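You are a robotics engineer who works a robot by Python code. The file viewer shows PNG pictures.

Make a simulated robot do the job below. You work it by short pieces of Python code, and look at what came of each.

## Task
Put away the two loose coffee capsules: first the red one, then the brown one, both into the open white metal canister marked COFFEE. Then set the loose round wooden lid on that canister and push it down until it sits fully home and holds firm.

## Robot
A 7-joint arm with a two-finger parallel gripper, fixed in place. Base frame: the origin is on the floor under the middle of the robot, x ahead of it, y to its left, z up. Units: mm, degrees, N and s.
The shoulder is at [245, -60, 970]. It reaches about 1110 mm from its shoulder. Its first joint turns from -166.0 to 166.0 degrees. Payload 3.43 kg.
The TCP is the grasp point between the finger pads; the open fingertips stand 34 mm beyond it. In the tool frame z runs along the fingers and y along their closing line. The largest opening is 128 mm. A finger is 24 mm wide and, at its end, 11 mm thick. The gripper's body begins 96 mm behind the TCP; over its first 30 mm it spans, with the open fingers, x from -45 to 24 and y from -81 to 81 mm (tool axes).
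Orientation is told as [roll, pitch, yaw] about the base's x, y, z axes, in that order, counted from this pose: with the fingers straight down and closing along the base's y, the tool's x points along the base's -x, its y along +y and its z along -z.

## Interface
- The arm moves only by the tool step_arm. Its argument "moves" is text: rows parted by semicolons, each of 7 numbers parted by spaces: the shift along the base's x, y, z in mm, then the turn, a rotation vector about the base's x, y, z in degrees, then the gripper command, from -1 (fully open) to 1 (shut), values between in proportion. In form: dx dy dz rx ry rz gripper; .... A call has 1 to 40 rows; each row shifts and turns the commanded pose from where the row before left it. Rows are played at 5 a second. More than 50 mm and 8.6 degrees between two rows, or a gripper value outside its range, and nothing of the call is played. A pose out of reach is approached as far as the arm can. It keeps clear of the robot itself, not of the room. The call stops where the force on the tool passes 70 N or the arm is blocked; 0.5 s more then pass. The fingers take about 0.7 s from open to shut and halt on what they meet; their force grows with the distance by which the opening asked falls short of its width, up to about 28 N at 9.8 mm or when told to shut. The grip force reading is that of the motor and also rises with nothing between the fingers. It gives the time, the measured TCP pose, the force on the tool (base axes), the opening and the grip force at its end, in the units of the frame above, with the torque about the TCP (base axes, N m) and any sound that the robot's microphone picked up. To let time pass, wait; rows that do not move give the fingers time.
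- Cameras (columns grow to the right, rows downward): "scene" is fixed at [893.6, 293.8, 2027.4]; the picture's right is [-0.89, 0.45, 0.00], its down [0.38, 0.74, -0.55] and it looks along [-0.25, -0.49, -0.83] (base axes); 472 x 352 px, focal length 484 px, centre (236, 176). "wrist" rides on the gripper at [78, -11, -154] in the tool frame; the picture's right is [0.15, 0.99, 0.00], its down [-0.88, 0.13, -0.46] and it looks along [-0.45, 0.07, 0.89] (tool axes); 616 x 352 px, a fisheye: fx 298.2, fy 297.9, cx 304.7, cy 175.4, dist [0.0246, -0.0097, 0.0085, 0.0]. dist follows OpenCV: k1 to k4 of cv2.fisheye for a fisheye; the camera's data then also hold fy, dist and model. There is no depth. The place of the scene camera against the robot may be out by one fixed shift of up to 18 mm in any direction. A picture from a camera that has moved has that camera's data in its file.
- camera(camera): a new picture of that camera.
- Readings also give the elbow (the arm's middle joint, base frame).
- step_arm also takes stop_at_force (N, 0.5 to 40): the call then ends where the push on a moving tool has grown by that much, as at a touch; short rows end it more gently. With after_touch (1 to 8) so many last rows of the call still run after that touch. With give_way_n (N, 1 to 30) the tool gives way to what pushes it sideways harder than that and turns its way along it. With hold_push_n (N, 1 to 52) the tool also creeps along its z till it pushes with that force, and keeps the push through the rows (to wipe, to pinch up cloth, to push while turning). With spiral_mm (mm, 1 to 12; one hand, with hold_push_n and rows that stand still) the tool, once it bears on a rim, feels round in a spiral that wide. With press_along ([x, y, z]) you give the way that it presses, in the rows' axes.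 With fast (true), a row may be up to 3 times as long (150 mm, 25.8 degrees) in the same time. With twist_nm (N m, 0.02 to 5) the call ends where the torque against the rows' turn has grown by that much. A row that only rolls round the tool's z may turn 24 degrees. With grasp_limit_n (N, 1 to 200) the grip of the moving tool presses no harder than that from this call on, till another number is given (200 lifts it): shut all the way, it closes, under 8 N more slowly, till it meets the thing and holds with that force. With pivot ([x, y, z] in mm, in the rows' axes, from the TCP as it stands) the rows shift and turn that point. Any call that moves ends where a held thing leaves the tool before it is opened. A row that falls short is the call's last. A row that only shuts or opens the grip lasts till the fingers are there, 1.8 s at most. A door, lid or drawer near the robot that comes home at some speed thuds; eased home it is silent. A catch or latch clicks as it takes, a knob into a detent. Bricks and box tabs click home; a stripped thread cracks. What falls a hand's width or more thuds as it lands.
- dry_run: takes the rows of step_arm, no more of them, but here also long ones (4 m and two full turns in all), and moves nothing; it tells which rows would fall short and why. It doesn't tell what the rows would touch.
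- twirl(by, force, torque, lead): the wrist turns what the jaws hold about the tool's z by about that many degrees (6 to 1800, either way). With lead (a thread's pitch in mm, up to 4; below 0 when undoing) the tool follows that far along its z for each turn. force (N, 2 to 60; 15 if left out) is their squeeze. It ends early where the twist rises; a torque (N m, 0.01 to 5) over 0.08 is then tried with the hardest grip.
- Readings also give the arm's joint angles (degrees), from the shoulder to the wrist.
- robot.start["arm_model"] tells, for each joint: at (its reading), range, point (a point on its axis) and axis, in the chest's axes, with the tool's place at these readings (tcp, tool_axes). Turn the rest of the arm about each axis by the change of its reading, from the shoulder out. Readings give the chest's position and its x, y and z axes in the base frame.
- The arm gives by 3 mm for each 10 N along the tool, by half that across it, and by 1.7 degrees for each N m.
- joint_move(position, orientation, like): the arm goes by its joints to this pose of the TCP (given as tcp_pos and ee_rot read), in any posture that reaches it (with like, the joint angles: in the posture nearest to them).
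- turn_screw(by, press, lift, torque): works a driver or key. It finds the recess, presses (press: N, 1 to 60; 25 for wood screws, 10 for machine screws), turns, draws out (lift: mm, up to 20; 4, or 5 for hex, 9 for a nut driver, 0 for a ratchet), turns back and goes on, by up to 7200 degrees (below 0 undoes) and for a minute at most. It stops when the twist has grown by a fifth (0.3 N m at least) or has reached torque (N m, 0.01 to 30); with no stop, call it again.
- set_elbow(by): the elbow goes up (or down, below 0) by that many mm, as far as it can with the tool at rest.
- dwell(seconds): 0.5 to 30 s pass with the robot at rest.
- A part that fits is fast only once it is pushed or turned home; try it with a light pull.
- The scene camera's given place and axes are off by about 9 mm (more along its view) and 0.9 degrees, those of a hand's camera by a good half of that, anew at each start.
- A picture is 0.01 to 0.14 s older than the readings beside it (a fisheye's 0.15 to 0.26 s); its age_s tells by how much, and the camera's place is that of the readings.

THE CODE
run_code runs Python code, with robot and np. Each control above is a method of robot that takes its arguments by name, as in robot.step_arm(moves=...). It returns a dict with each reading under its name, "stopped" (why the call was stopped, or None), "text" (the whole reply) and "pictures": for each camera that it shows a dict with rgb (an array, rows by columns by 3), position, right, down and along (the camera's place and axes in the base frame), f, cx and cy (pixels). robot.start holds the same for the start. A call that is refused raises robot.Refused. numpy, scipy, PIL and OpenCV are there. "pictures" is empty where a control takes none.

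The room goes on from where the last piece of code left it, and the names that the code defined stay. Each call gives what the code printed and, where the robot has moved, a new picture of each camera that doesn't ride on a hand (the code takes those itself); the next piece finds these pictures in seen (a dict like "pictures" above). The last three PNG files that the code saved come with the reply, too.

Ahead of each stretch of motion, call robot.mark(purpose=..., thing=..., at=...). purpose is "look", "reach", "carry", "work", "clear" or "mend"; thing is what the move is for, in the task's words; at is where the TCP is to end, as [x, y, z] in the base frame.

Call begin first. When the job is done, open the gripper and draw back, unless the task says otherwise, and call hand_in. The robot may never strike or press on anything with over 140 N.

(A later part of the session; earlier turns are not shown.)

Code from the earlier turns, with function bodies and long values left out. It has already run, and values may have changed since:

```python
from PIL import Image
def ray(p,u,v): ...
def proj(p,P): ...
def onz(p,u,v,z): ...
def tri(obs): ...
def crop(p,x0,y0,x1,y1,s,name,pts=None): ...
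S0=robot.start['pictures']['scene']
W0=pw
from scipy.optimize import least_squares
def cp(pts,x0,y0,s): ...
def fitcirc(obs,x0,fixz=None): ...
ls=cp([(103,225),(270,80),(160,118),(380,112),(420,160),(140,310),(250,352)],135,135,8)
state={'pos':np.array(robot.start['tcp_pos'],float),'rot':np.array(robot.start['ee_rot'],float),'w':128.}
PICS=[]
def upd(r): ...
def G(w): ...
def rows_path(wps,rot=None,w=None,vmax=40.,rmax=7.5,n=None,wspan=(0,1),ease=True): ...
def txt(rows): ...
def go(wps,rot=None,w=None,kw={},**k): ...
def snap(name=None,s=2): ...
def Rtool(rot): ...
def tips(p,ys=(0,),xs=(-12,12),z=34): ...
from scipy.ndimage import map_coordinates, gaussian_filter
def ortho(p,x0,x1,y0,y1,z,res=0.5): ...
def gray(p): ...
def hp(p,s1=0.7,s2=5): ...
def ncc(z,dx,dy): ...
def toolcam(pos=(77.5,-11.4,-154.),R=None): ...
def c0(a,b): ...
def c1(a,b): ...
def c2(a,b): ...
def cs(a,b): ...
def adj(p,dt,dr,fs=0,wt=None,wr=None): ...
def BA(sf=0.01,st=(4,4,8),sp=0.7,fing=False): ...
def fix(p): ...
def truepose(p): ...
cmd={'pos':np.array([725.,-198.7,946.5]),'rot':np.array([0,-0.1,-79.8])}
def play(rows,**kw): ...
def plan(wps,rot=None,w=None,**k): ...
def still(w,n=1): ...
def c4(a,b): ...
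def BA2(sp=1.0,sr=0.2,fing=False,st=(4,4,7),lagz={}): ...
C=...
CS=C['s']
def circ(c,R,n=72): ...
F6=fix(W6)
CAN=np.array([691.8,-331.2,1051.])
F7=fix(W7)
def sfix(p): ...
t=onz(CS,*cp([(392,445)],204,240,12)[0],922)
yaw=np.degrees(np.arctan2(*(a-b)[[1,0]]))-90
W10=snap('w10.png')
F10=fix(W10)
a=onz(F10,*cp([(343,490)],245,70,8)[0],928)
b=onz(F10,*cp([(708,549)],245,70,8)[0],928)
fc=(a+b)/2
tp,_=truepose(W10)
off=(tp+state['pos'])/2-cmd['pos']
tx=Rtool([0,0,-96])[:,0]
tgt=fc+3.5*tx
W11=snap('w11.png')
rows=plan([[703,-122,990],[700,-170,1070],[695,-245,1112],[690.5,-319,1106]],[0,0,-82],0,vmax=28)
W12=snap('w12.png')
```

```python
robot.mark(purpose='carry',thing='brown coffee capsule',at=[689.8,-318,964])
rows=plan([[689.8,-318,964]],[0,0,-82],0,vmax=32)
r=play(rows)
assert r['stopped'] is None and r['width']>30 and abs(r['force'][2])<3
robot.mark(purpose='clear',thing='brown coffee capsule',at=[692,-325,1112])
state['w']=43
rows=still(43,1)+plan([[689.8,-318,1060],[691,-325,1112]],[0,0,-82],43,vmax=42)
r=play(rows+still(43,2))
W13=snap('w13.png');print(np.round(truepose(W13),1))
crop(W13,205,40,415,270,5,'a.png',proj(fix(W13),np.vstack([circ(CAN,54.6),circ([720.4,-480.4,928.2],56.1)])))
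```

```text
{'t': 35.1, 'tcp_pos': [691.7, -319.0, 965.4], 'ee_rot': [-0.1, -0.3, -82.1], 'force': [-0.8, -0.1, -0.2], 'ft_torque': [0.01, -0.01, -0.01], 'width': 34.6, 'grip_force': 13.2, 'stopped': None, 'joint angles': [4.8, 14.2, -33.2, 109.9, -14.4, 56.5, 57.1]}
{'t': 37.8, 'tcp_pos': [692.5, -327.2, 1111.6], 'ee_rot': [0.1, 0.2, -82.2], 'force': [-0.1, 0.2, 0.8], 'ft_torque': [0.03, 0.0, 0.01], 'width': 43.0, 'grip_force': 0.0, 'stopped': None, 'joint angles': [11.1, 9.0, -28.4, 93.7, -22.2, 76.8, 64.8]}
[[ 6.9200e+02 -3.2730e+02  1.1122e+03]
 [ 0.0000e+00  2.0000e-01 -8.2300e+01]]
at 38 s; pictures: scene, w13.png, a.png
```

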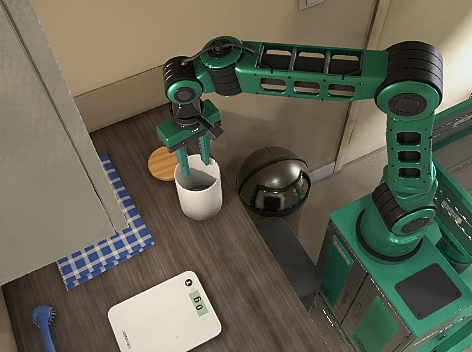

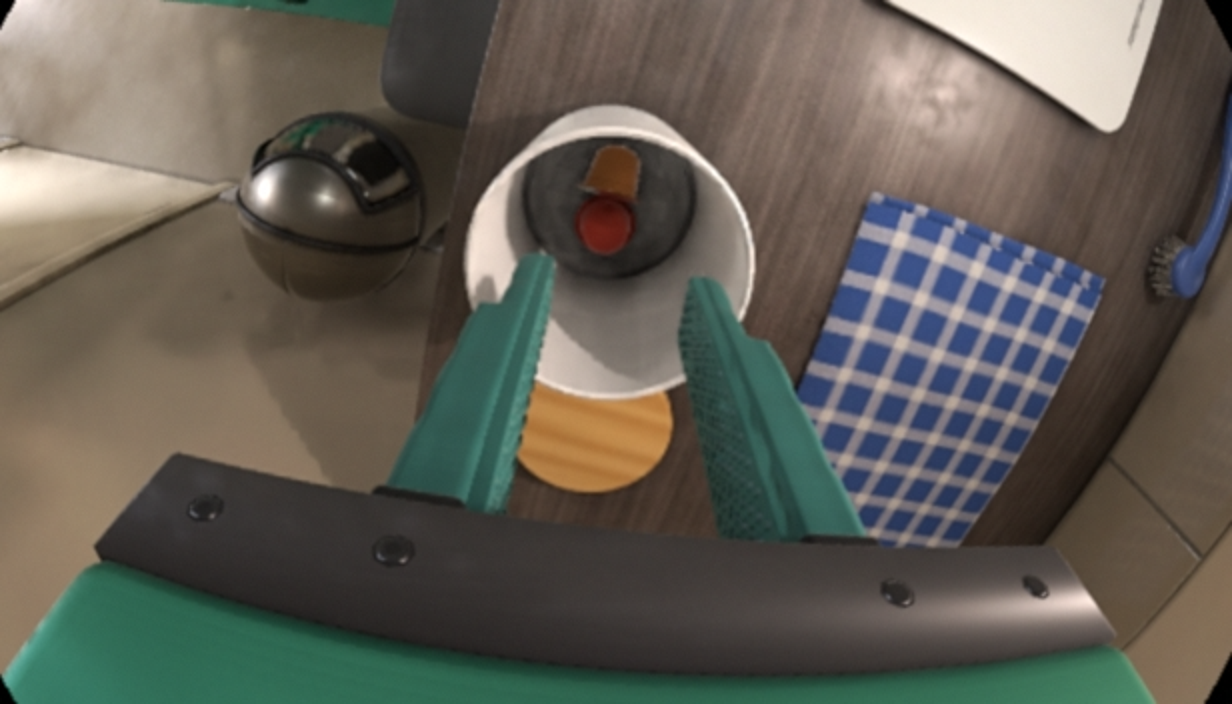

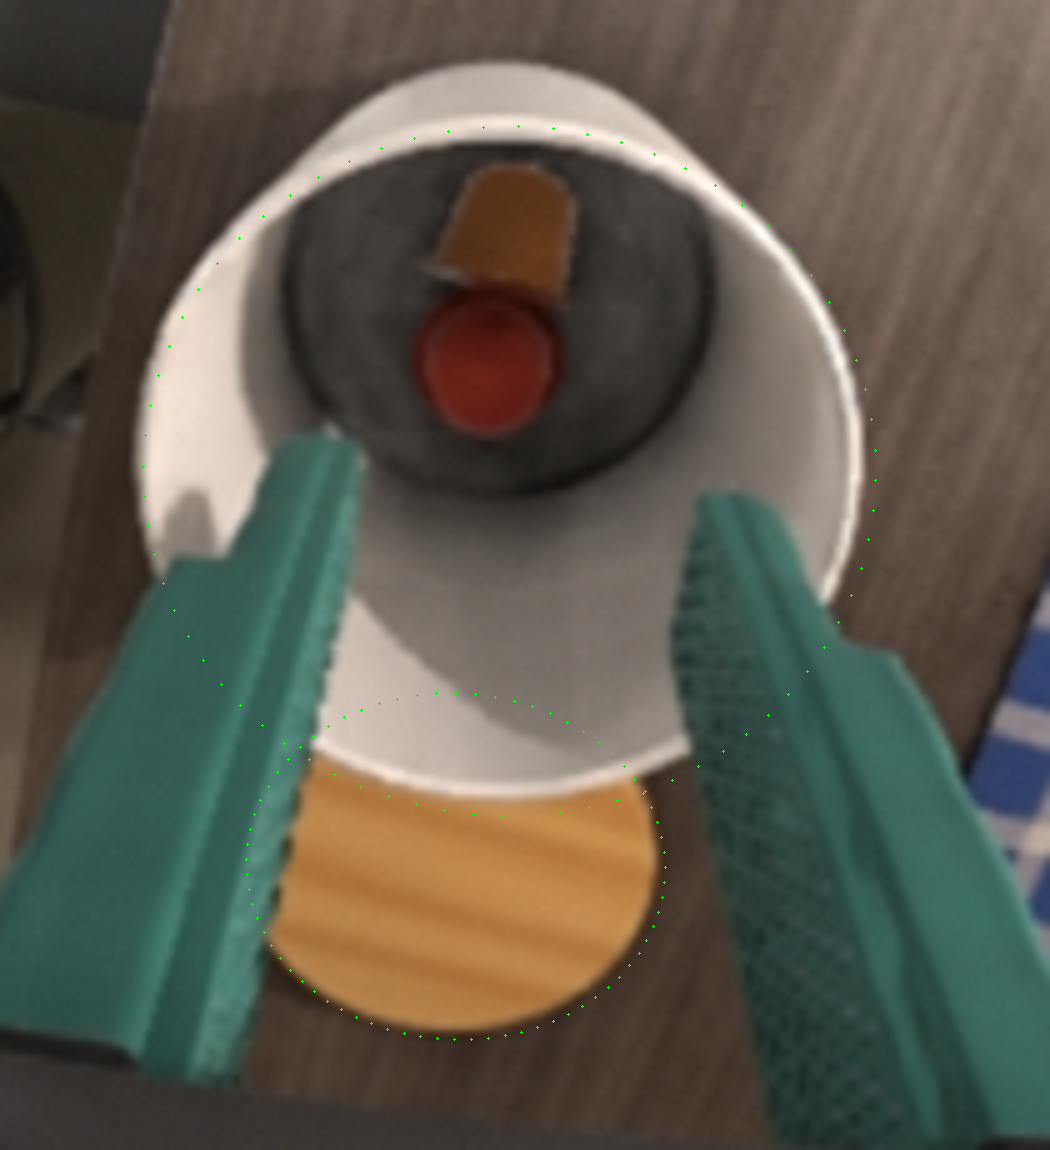

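```python
robot.mark(purpose='reach',thing='wooden lid',at=[720,-479.5,951])
rows=plan([[703,-385,1112],[716,-455,1075],[720,-479.5,1010]],[0,0,-82],128,vmax=40,wspan=(0.1,0.8))
r=play(rows+still(128,2))
W14=snap('w14.png');print(np.round(truepose(W14),1))
crop(W14,205,20,415,230,5,'a.png',proj(fix(W14),np.vstack([circ(CAN,54.6),circ([720,-479.5,928.2],56.1)])))
im1=Image.fromarray(S0['rgb']).crop((143,140,193,190)).resize((700,700),Image.BICUBIC)
im2=Image.fromarray(W0['rgb']).crop((55,110,105,160)).resize((700,700),Image.BICUBIC)
Image.fromarray(np.hstack([im1,im2])).save('b.png')
```

```text
{'t': 39.9, 'tcp_pos': [719.3, -480.3, 1014.7], 'ee_rot': [0.4, 0.0, -82.2], 'force': [-0.1, -0.5, -0.2], 'ft_torque': [-0.02, -0.02, 0.02], 'width': 127.9, 'grip_force': 0.0, 'stopped': None, 'joint angles': [29.4, 26.9, -26.4, 82.9, -35.7, 68.2, 62.7]}
[[ 7.1930e+02 -4.8090e+02  1.0125e+03]
 [ 2.0000e-01  0.0000e+00 -8.2200e+01]]
at 40 s; pictures: scene, w14.png, a.png, b.png
```

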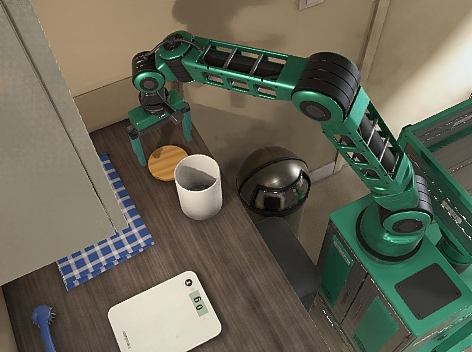

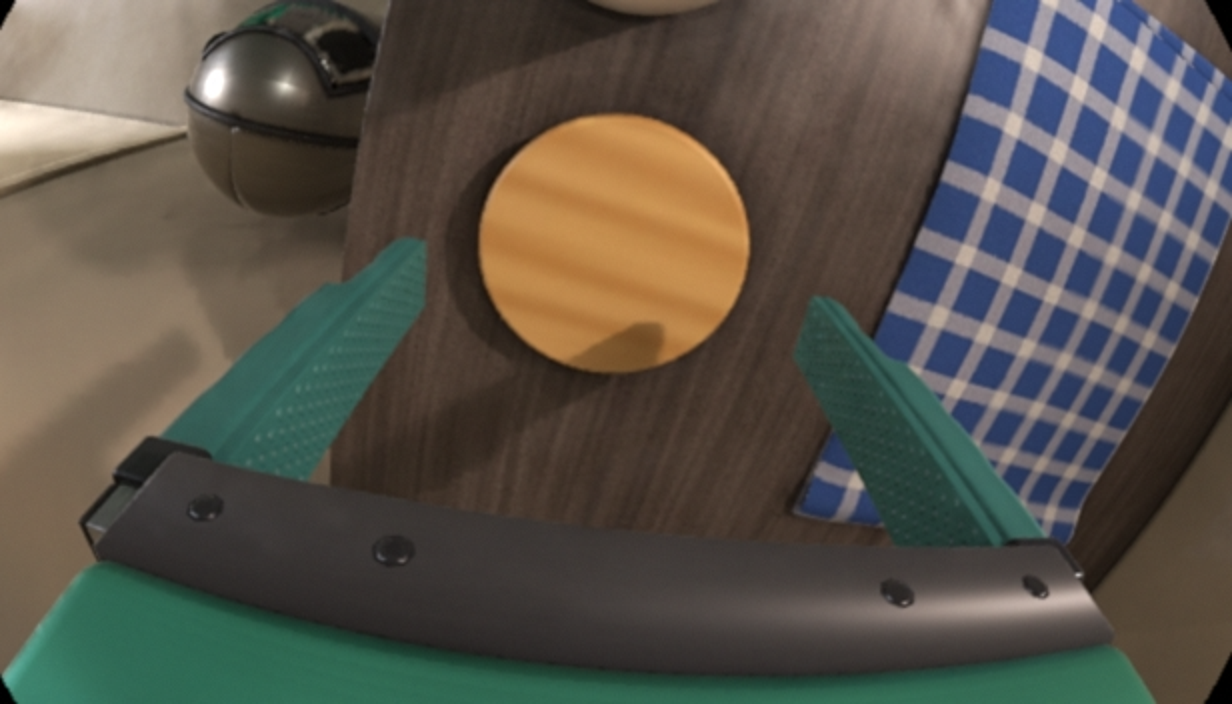

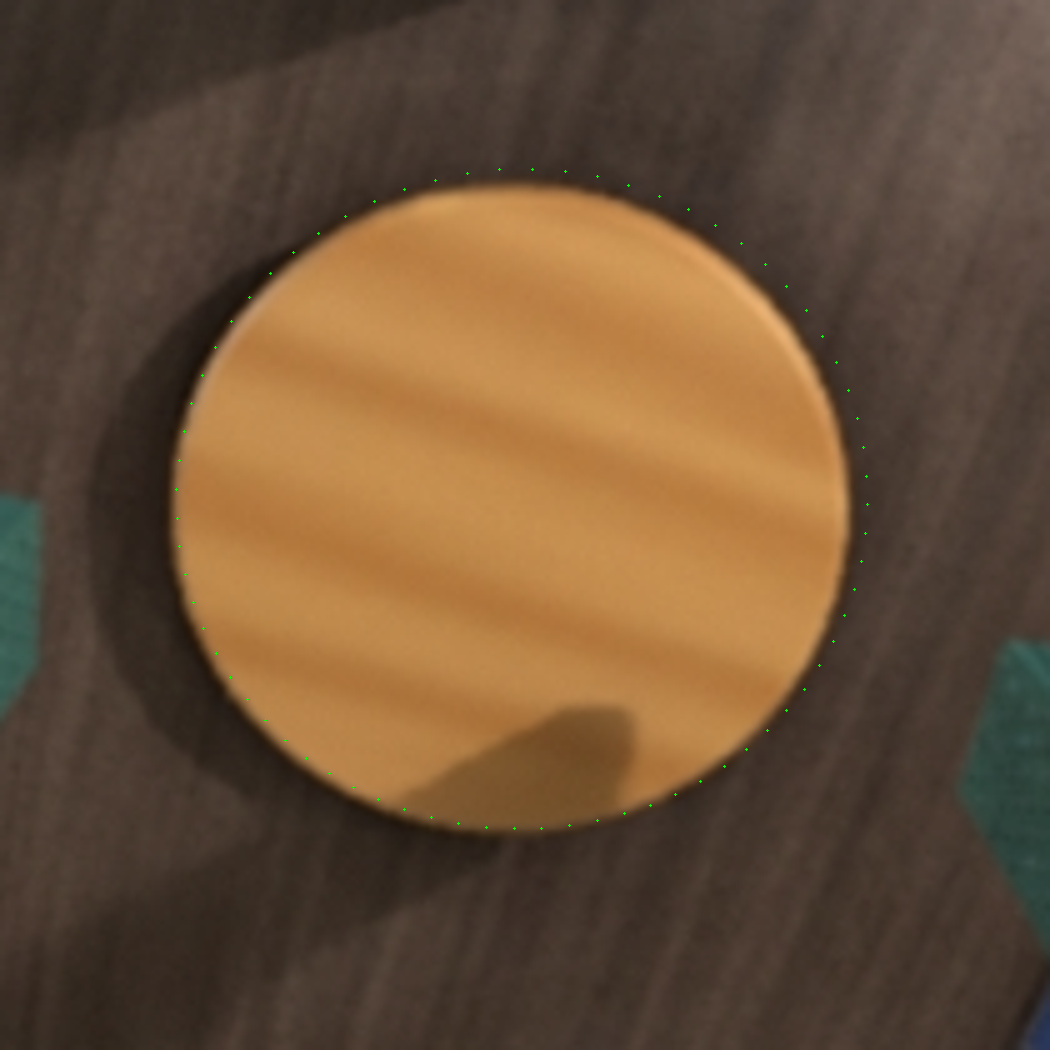

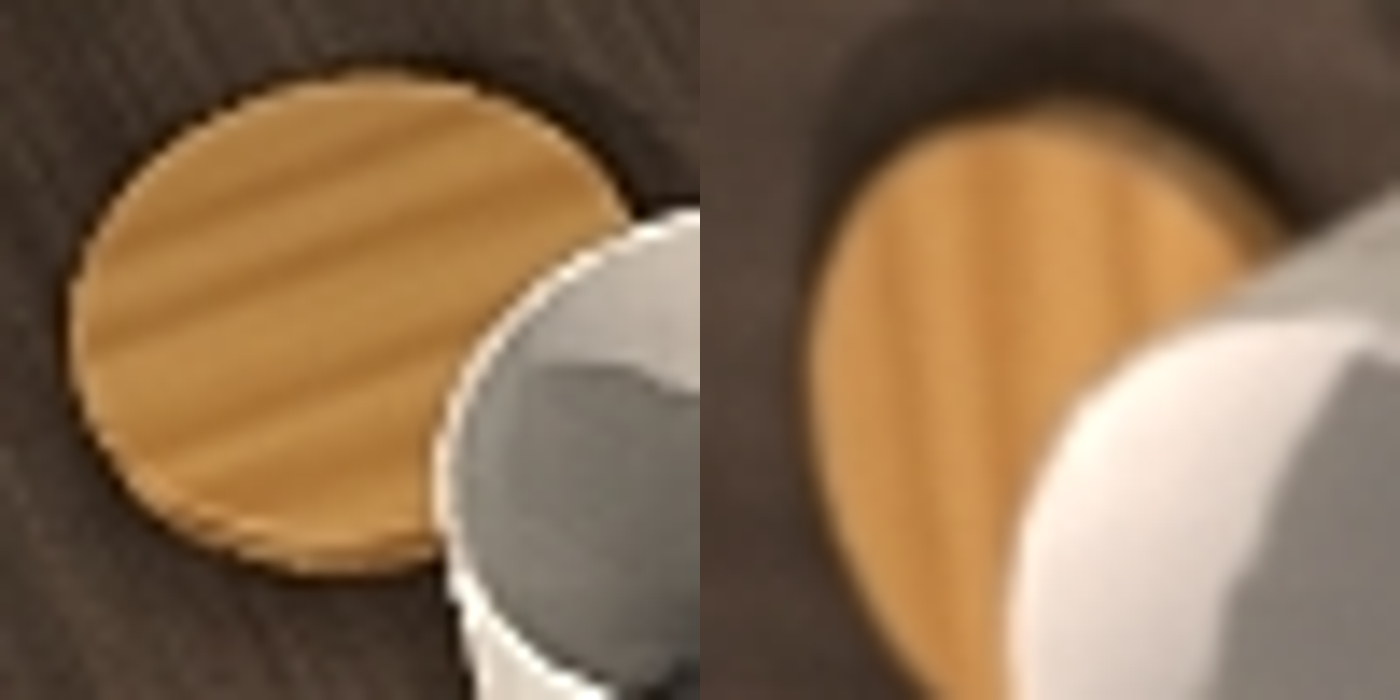

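```python
def edge_fit(p,c,R,chan,angs=None,span=5,sign=-1):
    # radial edge search around a guessed circle; returns pixel points of the strongest radial step
    img=chan(p['rgb'].astype(float)); out=[]
    for a in (np.linspace(0,360,72,endpoint=False) if angs is None else angs):
        rr=np.linspace(R-span,R+span,int(span*20)+1)
        P=np.stack([c[0]+rr*np.cos(np.radians(a)),c[1]+rr*np.sin(np.radians(a)),np.full(len(rr),c[2])],1)
        uv=proj(p,P); v=map_coordinates(img,[uv[:,1],uv[:,0]],order=3)
        g=sign*np.gradient(gaussian_filter(v,3)); i=np.argmax(g[3:-3])+3
        out.append(uv[i])
    return np.array(out)
wood=lambda a:a[...,0]
F14=fix(W14);F13=fix(W13);F12=fix(W12)
e14=edge_fit(F14,[719,-481,928],55,wood)
for z in (924,928,932): print(fitcirc([(F14,e14)],[720,-480,z,55],fixz=z)[0][[0,1,3]],z)
e13=edge_fit(F13,[719,-479,928],55,wood,angs=np.arange(-130,10,10))
e12=edge_fit(F12,[719,-480,928],55,wood,angs=np.arange(-120,0,10))
e7=edge_fit(F7,[719,-480,928],55,wood,angs=np.arange(-115,15,10))
print(fitcirc([(F14,e14[::3]),(F13,e13),(F12,e12),(F7,e7),(CS,ls)],[720,-480,928,55]))
# side thickness
top_s=cp([(190,482),(290,530),(380,535)],143,140,14); bot_s=cp([(190,523),(290,572),(380,572)],143,140,14)
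top_w=cp([(420,145),(490,195),(545,265)],55,110,14); bot_w=cp([(440,112),(520,160),(585,230)],55,110,14)
def zon(p,uv,c,R):
    o,d=ray(p,*uv); q=o[:2]-c; A=d[:2]@d[:2];B=2*q@d[:2];Cc=q@q-R*R; D=B*B-4*A*Cc
    return [round(o[2]+d[2]*(-B+s*np.sqrt(max(D,0)))/(2*A),1) for s in(-1,1)]
for nm,p,pp in(('ts',CS,top_s),('bs',CS,bot_s),('tw',C[0],top_w),('bw',C[0],bot_w)):
    print(nm,[zon(p,q,np.array([719.5,-480]),55)[0] for q in pp])
far_s=cp([(400,72),(300,80),(500,98)],143,140,14); far_w=cp([(108,370),(130,520),(170,630)],55,110,14)
print([zon(CS,q,np.array([719.5,-480]),55)[1] for q in far_s],[zon(C[0],q,np.array([719.5,-480]),55)[1] for q in far_w])
```

```text
[ 719.1 -482.9   56.1] 924
[ 718.7 -481.7   55.1] 928
[ 718.3 -480.5   54.2] 932
(array([ 719.5, -482.9,  924.1,   56.3]), array([-0.9, -0.5, -0.8, -0.5, -0.5, -0.3,  0.2,  0.1,  0.3,  0.3,  0.1,
        0.2,  0.2,  0.1,  0.4,  0.1,  0. ,  0. , -0. , -0.8, -0.3, -0.5,
       -0.6, -0.6, -0.2, -1. , -1.4, -1.8, -2.2, -2.1, -2.2, -2.5, -2.7,
       -2.2, -2.1, -2.1, -1.7, -1.4, -0.4,  1.7,  1.1,  1.7,  1.8,  1.6,
        2.2,  1.4,  1.8,  1.3,  1.4,  1.3,  0.6,  0.8,  1.1,  1.3,  1. ,
        1. ,  1.3,  1.8,  1.3,  1.4,  1.2,  1. ,  1.2, -0.9, -0.9, -0.5,
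       -1.1, -0.5,  0.3,  1.8]))
ts [np.float64(935.3), np.float64(928.1), np.float64(926.0)]
bs [np.float64(918.5), np.float64(912.6), np.float64(913.3)]
tw [np.float64(925.8), np.float64(926.8), np.float64(928.8)]
bw [np.float64(914.7), np.float64(915.8), np.float64(916.9)]
[np.float64(927.4), np.float64(927.6), np.float64(926.2)] [np.float64(930.6), np.float64(930.6), np.float64(932.5)]
at 40 s; pictures: none, as the robot has not moved
```

```python
robot.mark(purpose='reach',thing='wooden lid',at=[719,-481,950.5])
rows=plan([[719.5,-480.2,948.5]],[0,0,-82],128,vmax=22)
r=play(rows+still(128,1))
W15=snap('w15.png');print(np.round(truepose(W15),1))
F15=fix(W15)
e15=edge_fit(F15,[719,-481,927],55.3,wood)
for z in (924,927,930): print(fitcirc([(F15,e15)],[720,-480,z,55],fixz=z)[0][[0,1,3]],z)
```

```text
{'t': 41.8, 'tcp_pos': [718.5, -483.0, 949.1], 'ee_rot': [0.3, -0.1, -82.2], 'force': [-1.3, -0.1, 0.1], 'ft_torque': [0.05, -0.01, -0.01], 'width': 127.9, 'grip_force': 0.1, 'stopped': None, 'joint angles': [26.2, 29.9, -30.2, 88.9, -32.1, 60.0, 57.8]}
[[ 7.176e+02 -4.816e+02  9.490e+02]
 [ 3.000e-01 -0.000e+00 -8.230e+01]]
[ 719.7 -483.1   56.5] 924
[ 719.3 -481.9   55.5] 927
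[ 718.8 -480.7   54.5] 930
at 42 s; pictures: scene, w15.png
```

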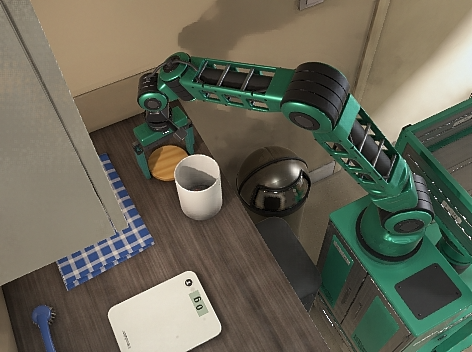

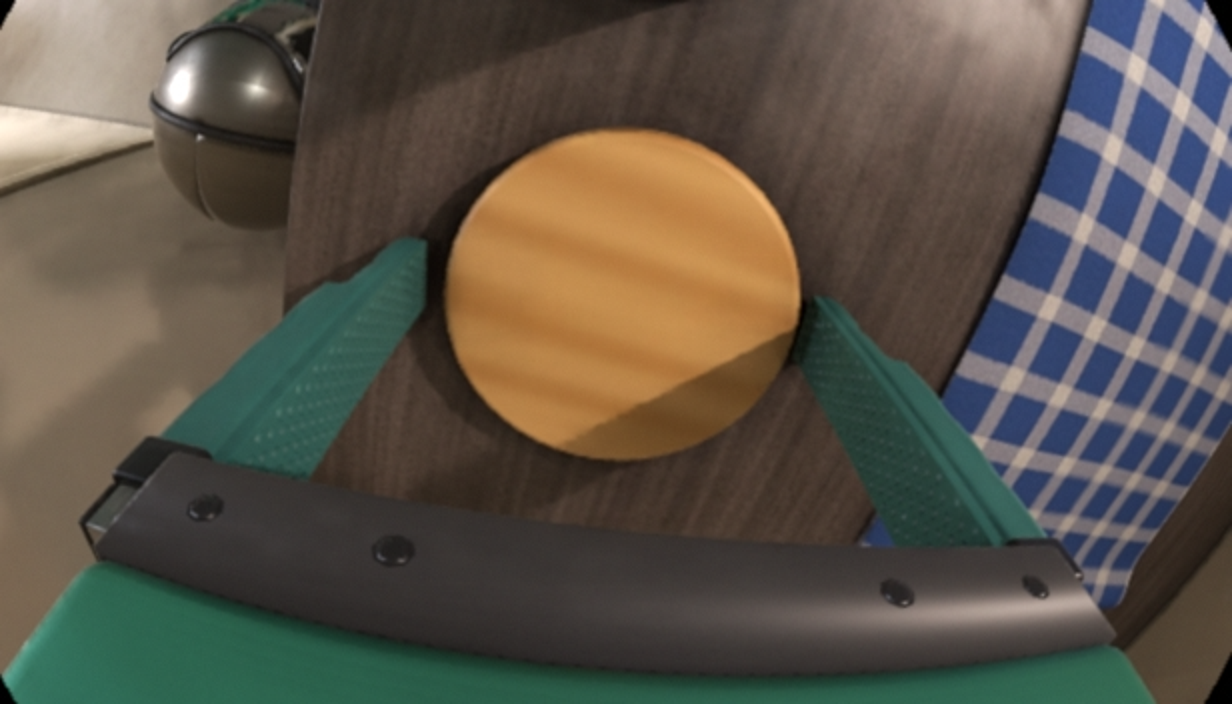

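```python
r=play(still(0),grasp_limit_n=28)
W16=snap('w16.png');print(np.round(truepose(W16),1))
TC=fix(toolcam((77.7,-11.4,-154.)))
def in_tool(p):
    q=dict(TC);q['rgb']=p['rgb'];return q
def lid_in_tool(p,zs=(20,23,26)):
    q=in_tool(p)
    e=edge_fit(q,[0,0,23],55.3,wood,angs=[a for a in range(0,360,5) if abs(a-90)>18 and abs(a-270)>18])
    for z in zs:
        c,res=fitcirc([(q,e)],[0,0,z,55],fixz=z); print(z,c[[0,1,3]],res.std().round(2))
    return e
e16=lid_in_tool(W16)
crop(W16,200,50,430,250,5,'a.png',e16)
```

```text
{'t': 43.0, 'tcp_pos': [718.7, -481.6, 948.8], 'ee_rot': [0.2, 0.0, -82.2], 'force': [-0.4, 0.5, -0.2], 'ft_torque': [0.01, -0.01, -0.02], 'width': 110.7, 'grip_force': 28.2, 'stopped': None, 'joint angles': [26.2, 29.9, -30.1, 89.0, -32.0, 60.1, 57.9]}
[[ 7.176e+02 -4.818e+02  9.492e+02]
 [ 2.000e-01  1.000e-01 -8.210e+01]]
20 [ 1.7 -0.3 54.9] 0.2
23 [ 0.4 -0.1 55.9] 0.21
26 [-0.8  0.2 56.9] 0.22
at 43 s; pictures: scene, w16.png, a.png
```

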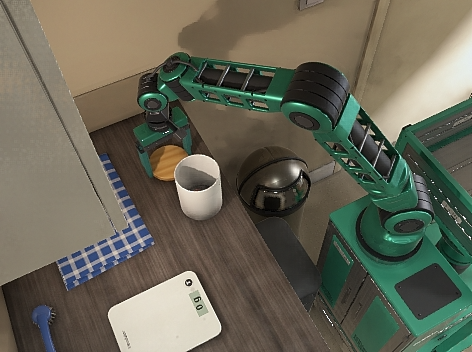

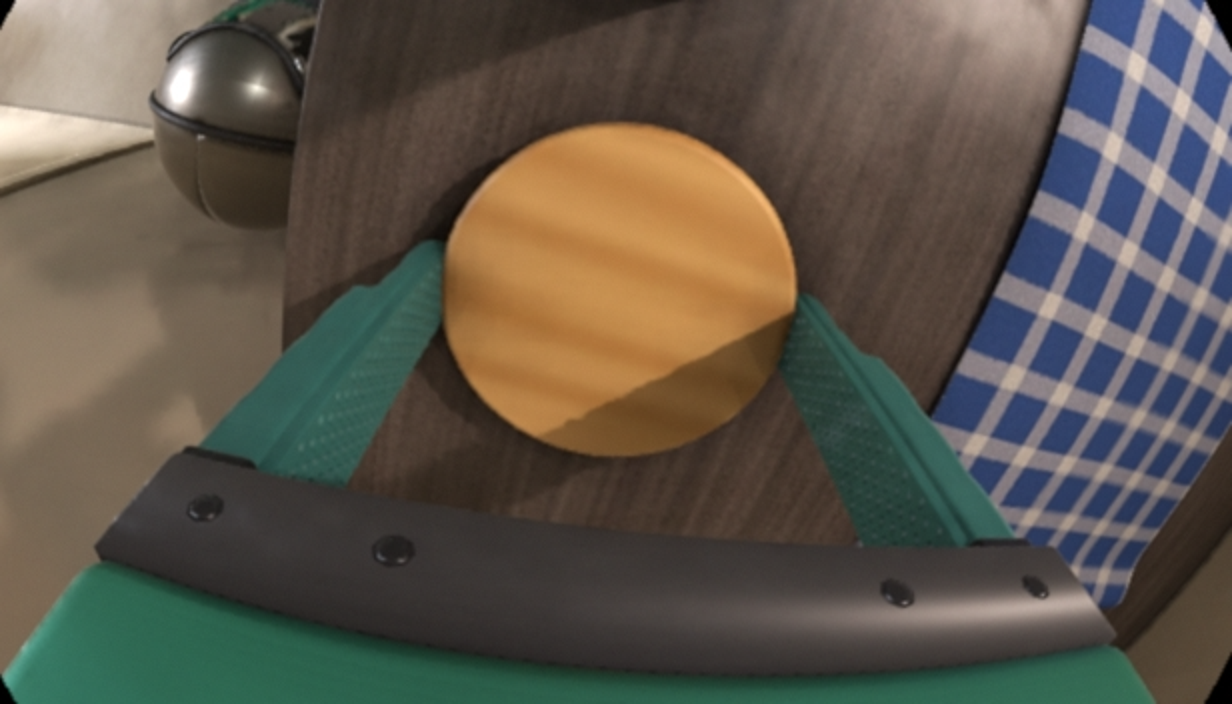

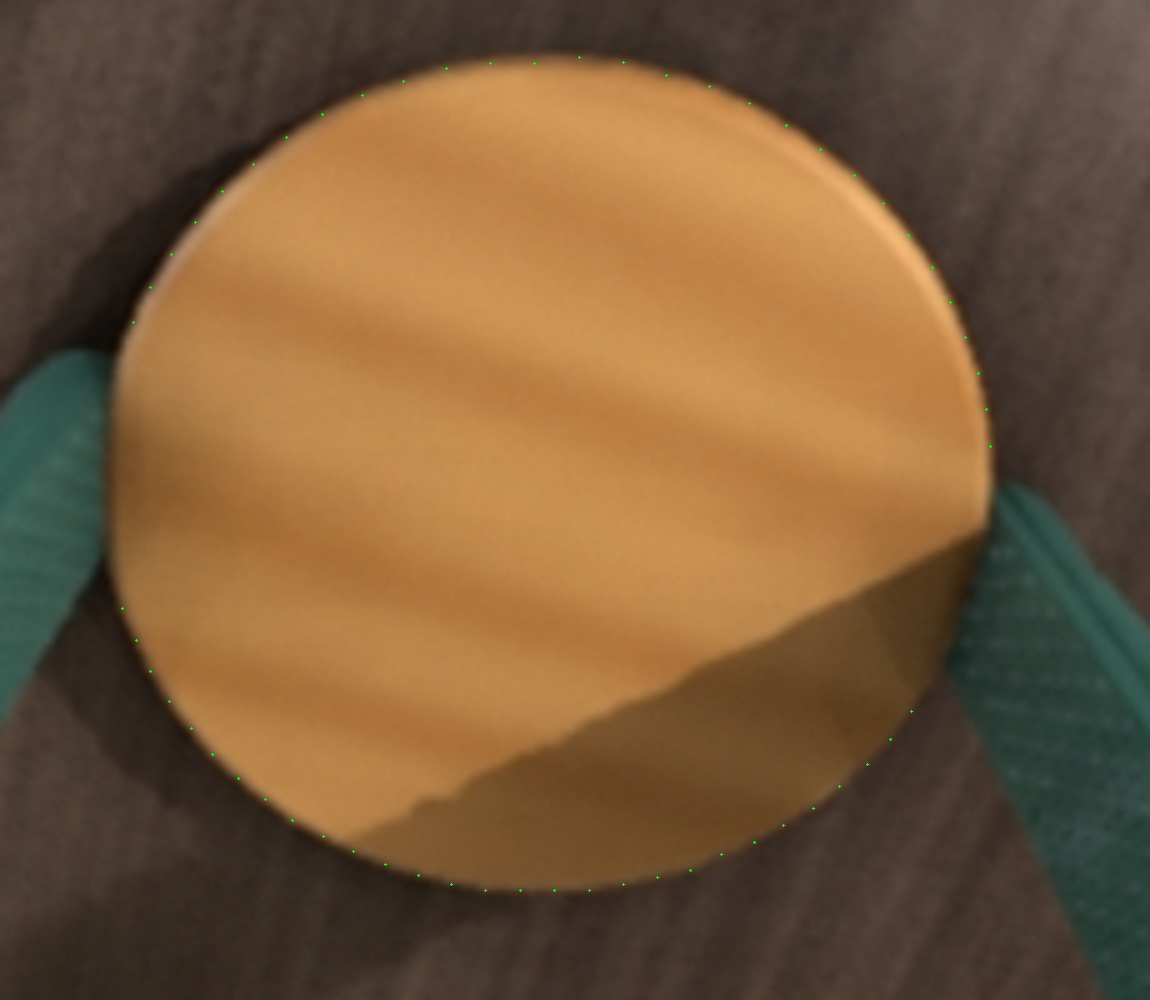

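```python
robot.mark(purpose='carry',thing='wooden lid',at=[691.8,-331.2,1085])
rows=plan([[719.5,-480.2,990],[717.5,-471,1075],[712,-438,1116],[700,-375,1120],[691.2,-330.5,1104]],[0,0,-82],0,vmax=30)
r=play(rows+still(0,3))
W17=snap('w17.png');print(np.round(truepose(W17),1))
e17=lid_in_tool(W17,(23,))
F17=fix(W17)
crop(W17,200,20,430,250,5,'a.png',proj(F17,np.vstack([circ(CAN,54.6),circ([CAN[0],CAN[1],912],54.6)])))
```

```text
{'t': 47.3, 'tcp_pos': [691.3, -331.3, 1104.7], 'ee_rot': [0.1, 0.0, -82.1], 'force': [0.4, 0.0, -1.7], 'ft_torque': [0.01, 0.0, -0.01], 'width': 110.7, 'grip_force': 27.8, 'stopped': None, 'joint angles': [7.2, 9.7, -34.2, 94.4, -25.4, 75.5, 65.8]}
[[ 6.8980e+02 -3.3320e+02  1.1045e+03]
 [ 3.0000e-01  2.0000e-01 -8.2300e+01]]
23 [ 0.8 -0.  56. ] 0.82
at 47 s; pictures: scene, w17.png, a.png
```

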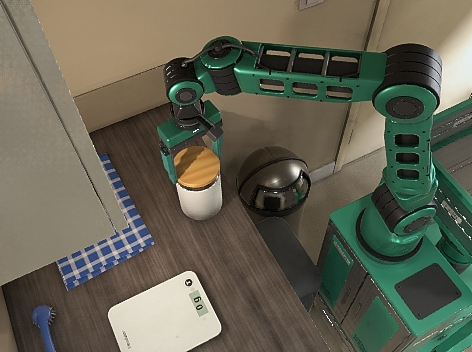

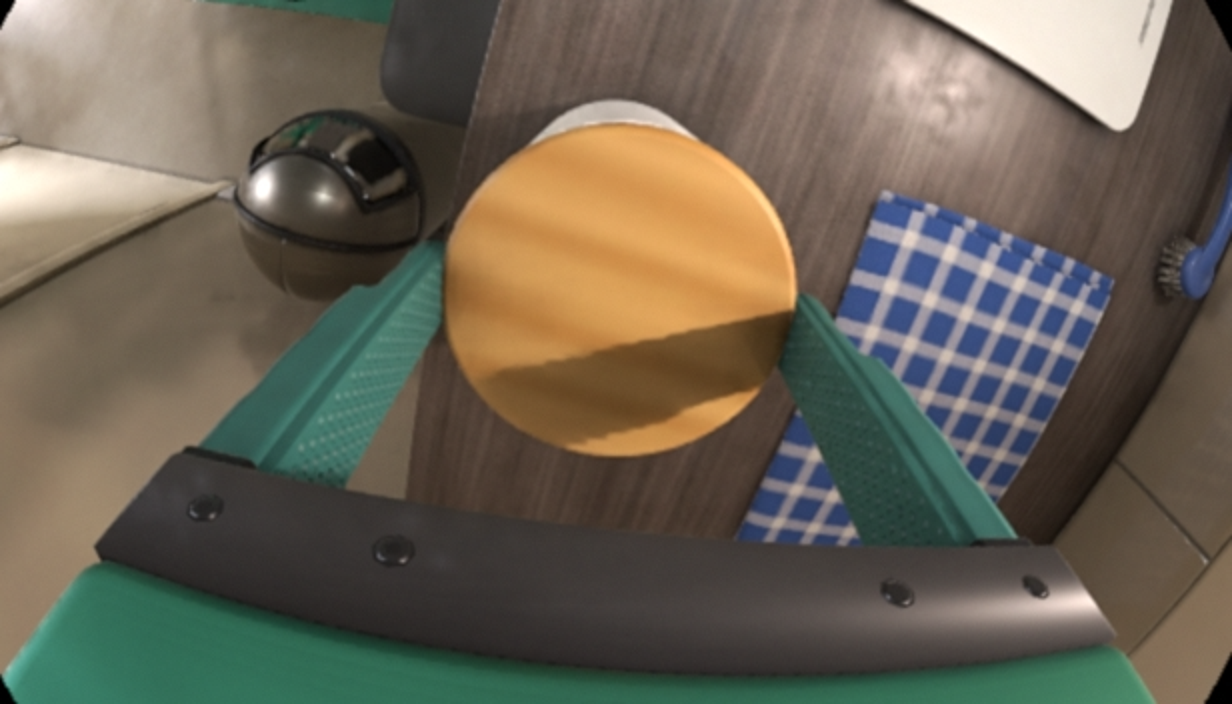

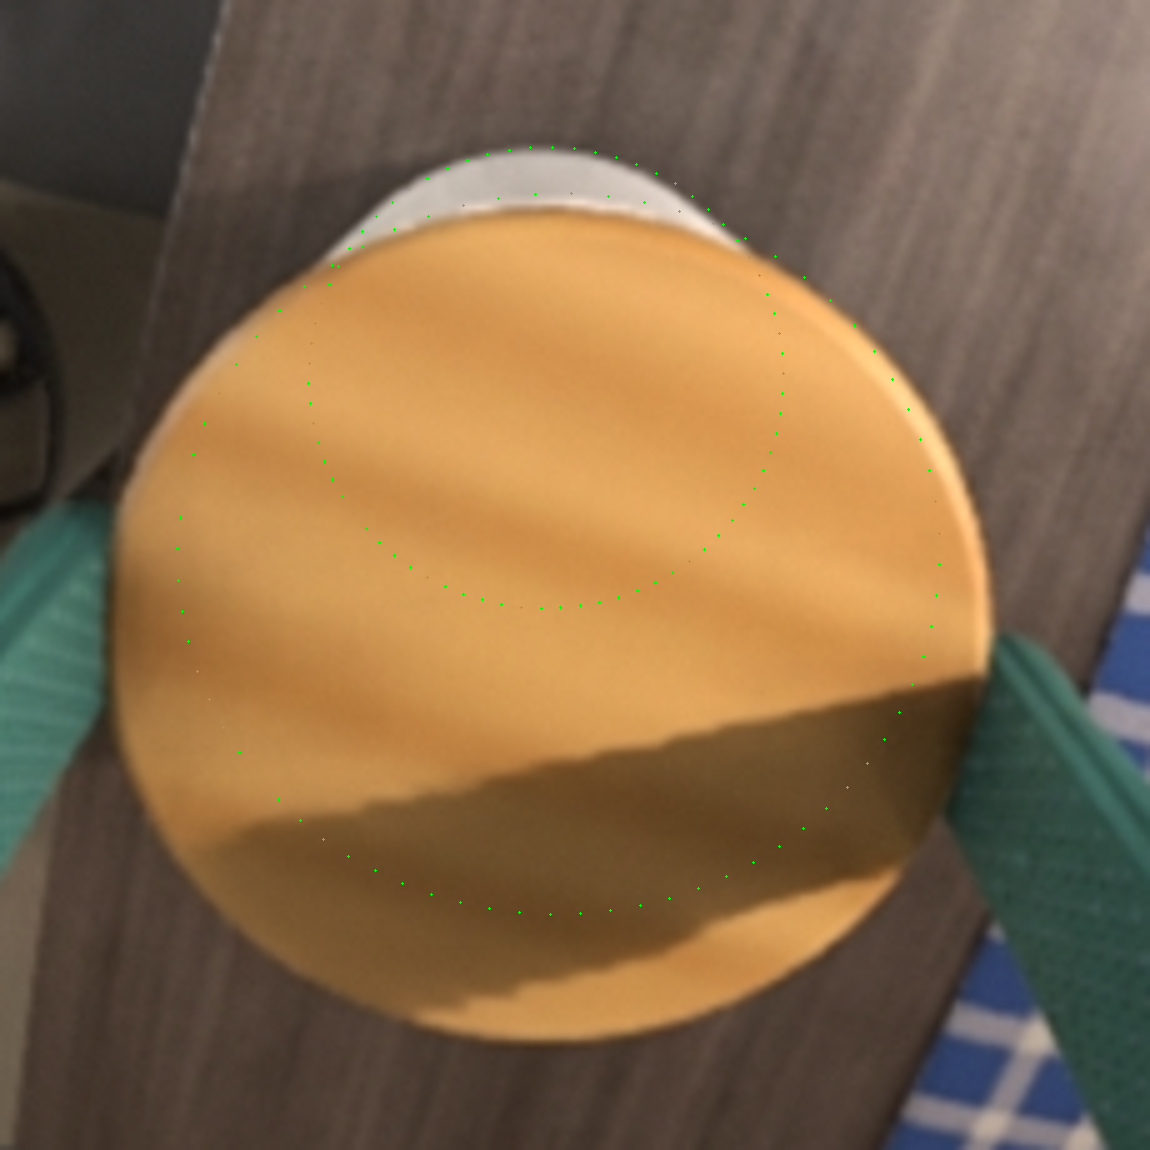

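```python
white=lambda a:a[...,2]
def arc_center(F,c,R,angs,span=4):
    e=edge_fit(F,c,R,white,angs=angs,span=span)
    P=np.array([onz(F,u,v,c[2]) for u,v in e])[:,:2]
    s=least_squares(lambda x:np.linalg.norm(P-x,axis=1)-R,np.array(c[:2],float),loss='soft_l1',f_scale=0.3)
    return s.x.round(2),s.fun.std().round(2),e
A=np.arange(66,146,4)
for nm,F in (('6',F6),('12',F12),('13',F13)):
    cb,sb,_=arc_center(F,[691.5,-331,914],54.8,A)
    e=edge_fit(F,[691.5,-331,1050],54.6,white,angs=list(range(-10,50,5))+list(range(150,200,5))+list(range(-100,-60,5)),span=4)
    print(nm,cb,sb,fitcirc([(F,e)],[691,-331,1050,54.6],fixz=1050)[0][[0,1,3]],truepose(PICS[int(nm)])[0].round(1))
cb,sb,e=arc_center(F17,[691.5,-331,914],54.8,A);print('17',cb,sb,truepose(W17)[0].round(2))
tp,tr=truepose(W17);R=Rtool(tr);print('lid plug centre',tp+R@np.array([0.5,-0.1,39]))
S17=seen['scene']
crop(S17,165,135,235,225,12,'a.png',proj(CS,np.vstack([circ(CAN,54.8),circ([691.5,-331.5,1104.6-22.5],55.5)])))
```

```text
6 [ 691.53 -332.8 ] 0.17 [ 691.9 -331.7   54.5] [ 691.7 -331.6 1113.3]
12 [ 691.24 -333.16] 0.12 [ 691.7 -331.6   54.5] [ 692.8 -320.3 1108.9]
13 [ 689.46 -330.75] 0.14 [ 690.1 -329.5   54.3] [ 692.  -327.3 1112.2]
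17 [ 689.83 -332.71] 0.13 [ 689.78 -333.22 1104.52]
lid plug centre [ 689.77094572 -332.60245307 1065.52152804]
at 47 s; pictures: a.png
```

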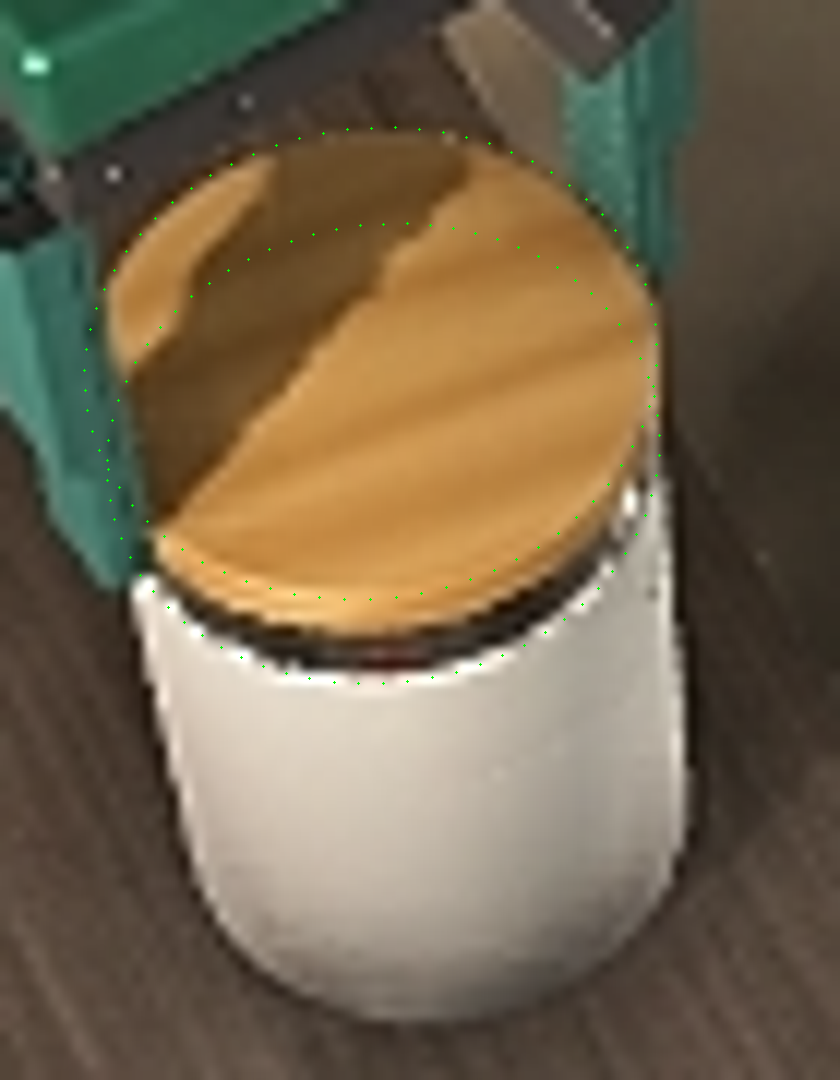

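```python
robot.mark(purpose='carry',thing='wooden lid',at=[691.8,-330.5,1084])
rows=[[0.5,1.0,-5,0,0,0,1],[0,0,-5,0,0,0,1]]+[[0,0,-2.5,0,0,0,1]]*6
r=play(rows,stop_at_force=6)
W18=snap('w18.png');print(np.round(truepose(W18),1))
e18=lid_in_tool(W18,(23,))
F18=fix(W18)
print(arc_center(F18,[691.5,-331,914],54.8,A)[:2])
```

```text
{'t': 49.5, 'tcp_pos': [692.7, -331.4, 1084.2], 'ee_rot': [0.0, 0.0, -82.2], 'force': [-0.6, -0.8, 3.6], 'ft_torque': [-0.04, 0.21, 0.02], 'width': 110.7, 'grip_force': 28.4, 'stopped': "stopped in row 8: the force on the tool changed by as much as was asked; the commanded pose now lies on the row's line, as far along as the tool got", 'joint angles': [5.6, 10.5, -35.4, 96.7, -22.9, 73.0, 63.7]}
t: 49.5
tcp_pos: [692.7, -331.4, 1084.2]
ee_rot: [0.0, 0.0, -82.2]
force: [-0.6, -0.8, 3.6]
ft_torque: [-0.04, 0.21, 0.02]
width: 110.7
grip_force: 28.4
joint angles: [5.6, 10.5, -35.4, 96.7, -22.9, 73.0, 63.7]
elbow: [357.6, -94.0, 1411.4]
joints allow a turn about the tool's z of: [120.0, -270.0]
chest position: [258.4, 0.8, 965.9]
chest axes: [[0.9999, 0.0, -0.0136], [0.0, 1.0, 0.0], [0.0136, 0.0, 0.9999]]
stopped in row 8: the force on the tool changed by as much as was asked; the commanded pose now lies on the row's line, as far along as the tool got
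[[ 6.9100e+02 -3.3220e+02  1.0836e+03]
 [-2.0000e-01  2.0000e-01 -8.2300e+01]]
23 [ 0.6 -0.1 55.9] 0.79
(array([ 689.01, -332.46]), np.float64(0.17))
at 50 s; pictures: scene, w18.png
```

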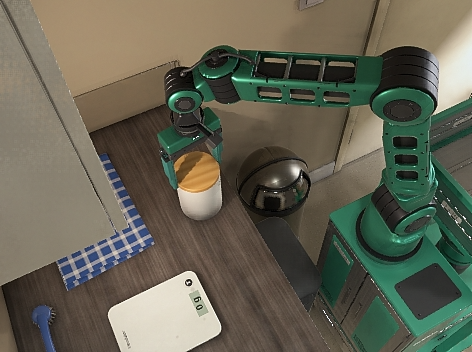

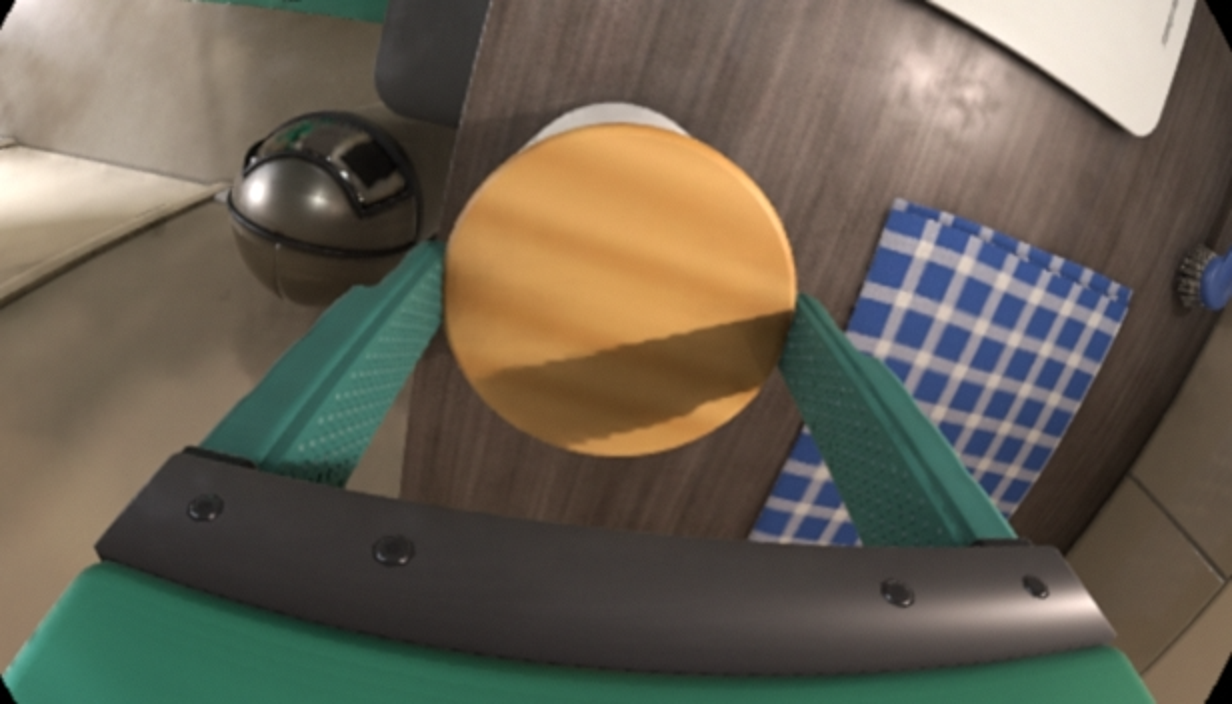

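```python
S18=seen['scene']
crop(S18,165,140,235,225,12,'a.png')
tp,tr=truepose(W18);R=Rtool(tr);print('lid plug centre',tp+R@np.array([0.5,-0.1,39]))
acc=np.mean([robot.camera(camera='scene')['pictures']['scene']['rgb'].astype(float) for _ in range(3)],0)
print(acc[184:198,196].round())
print(S17['rgb'][184:198,196])
print(S0['rgb'][184:198,196])
```

```text
lid plug centre [ 690.64206103 -331.59469203 1044.62019824]
[[200. 141.  71.]
 [204. 147.  76.]
 [210. 154.  82.]
 [215. 161.  88.]
 [218. 165.  91.]
 [229. 175. 100.]
 [232. 176. 102.]
 [191. 136.  72.]
 [191. 150. 104.]
 [243. 220. 192.]
 [224. 209. 191.]
 [221. 209. 191.]
 [219. 207. 189.]
 [218. 207. 189.]]
[[232 176 102]
 [225 168  93]
 [209 154  87]
 [176 133  87]
 [ 80  50  28]
 [114  86  76]
 [ 60  32  23]
 [219 198 186]
 [247 234 219]
 [223 212 196]
 [221 211 193]
 [224 213 195]
 [222 211 194]
 [217 206 189]]
[[ 79  74  67]
 [ 72  66  61]
 [ 46  41  36]
 [ 56  51  46]
 [ 60  55  49]
 [ 58  52  45]
 [ 51  44  34]
 [228 220 206]
 [242 233 216]
 [222 212 194]
 [222 211 192]
 [222 211 192]
 [221 209 191]
 [219 206 189]]
at 50 s; pictures: a.png
```

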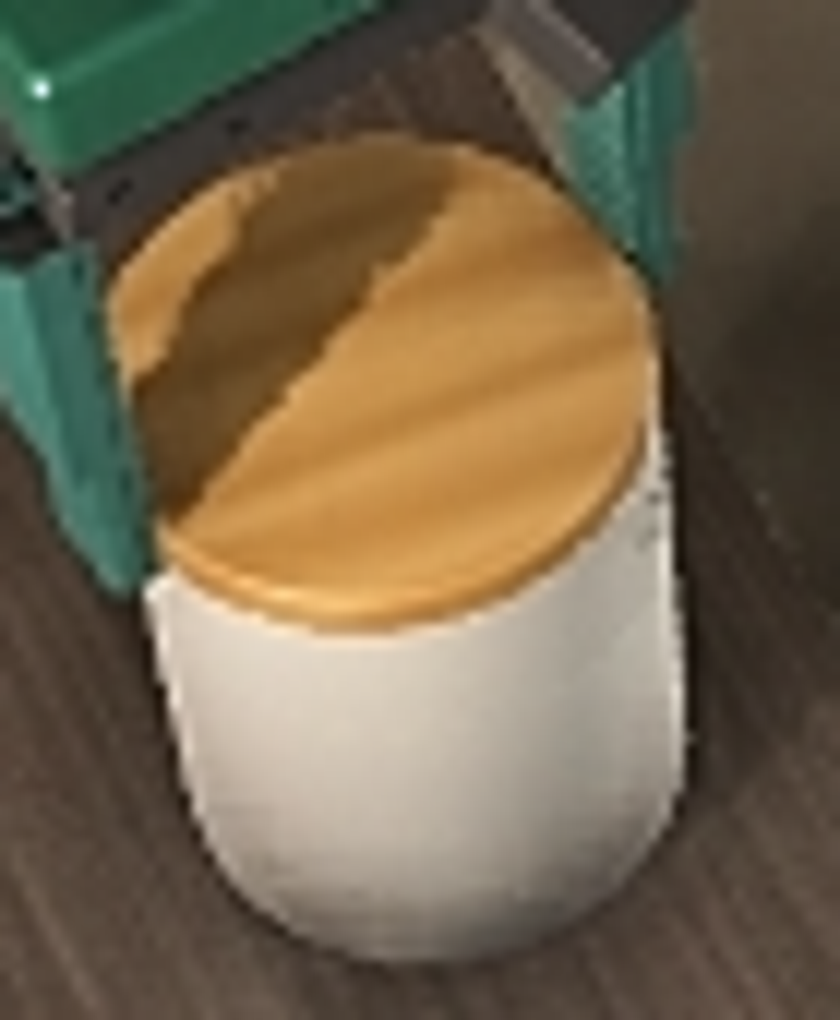

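```python
robot.mark(purpose='work',thing='wooden lid',at=[691,-331.2,1081])
r=robot.step_arm(moves=txt([[-1.2,0.3,0,0,0,0,1]]+still(0,6)),hold_push_n=22); upd(r); print(r['text'])
W19=snap('w19.png');print(np.round(truepose(W19),1))
e19=lid_in_tool(W19,(20,23))
F19=fix(W19)
print(arc_center(F19,[691.5,-331,914],54.8,A)[:2])
```

```text
{'t': 51.2, 'tcp_pos': [692.6, -331.0, 1082.8], 'ee_rot': [-1.0, 0.1, -82.0], 'force': [1.2, -1.1, 23.5], 'ft_torque': [-0.02, 0.84, 0.03], 'width': 110.8, 'grip_force': 28.5, 'stopped': None, 'joint angles': [5.0, 10.8, -35.7, 96.5, -22.0, 73.6, 63.1]}
t: 51.2
tcp_pos: [692.6, -331.0, 1082.8]
ee_rot: [-1.0, 0.1, -82.0]
force: [1.2, -1.1, 23.5]
mean force: [1.97, -1.33, 19.65]
ft_torque: [-0.02, 0.84, 0.03]
width: 110.8
grip_force: 28.5
joint angles: [5.0, 10.8, -35.7, 96.5, -22.0, 73.6, 63.1]
elbow: [360.9, -95.5, 1412.9]
joints allow a turn about the tool's z of: [120.0, -260.0]
chest position: [258.1, 1.0, 966.0]
chest axes: [[0.9999, 0.0, -0.0133], [0.0, 1.0, -0.0002], [0.0133, 0.0002, 0.9999]]
[[ 6.9220e+02 -3.3160e+02  1.0833e+03]
 [-1.0000e+00  0.0000e+00 -8.2200e+01]]
20 [ 1.9 -0.3 55. ] 0.75
23 [ 0.6 -0.  56. ] 0.76
(array([ 690.96, -332.07]), np.float64(0.12))
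at 51 s; pictures: scene, w19.png
```

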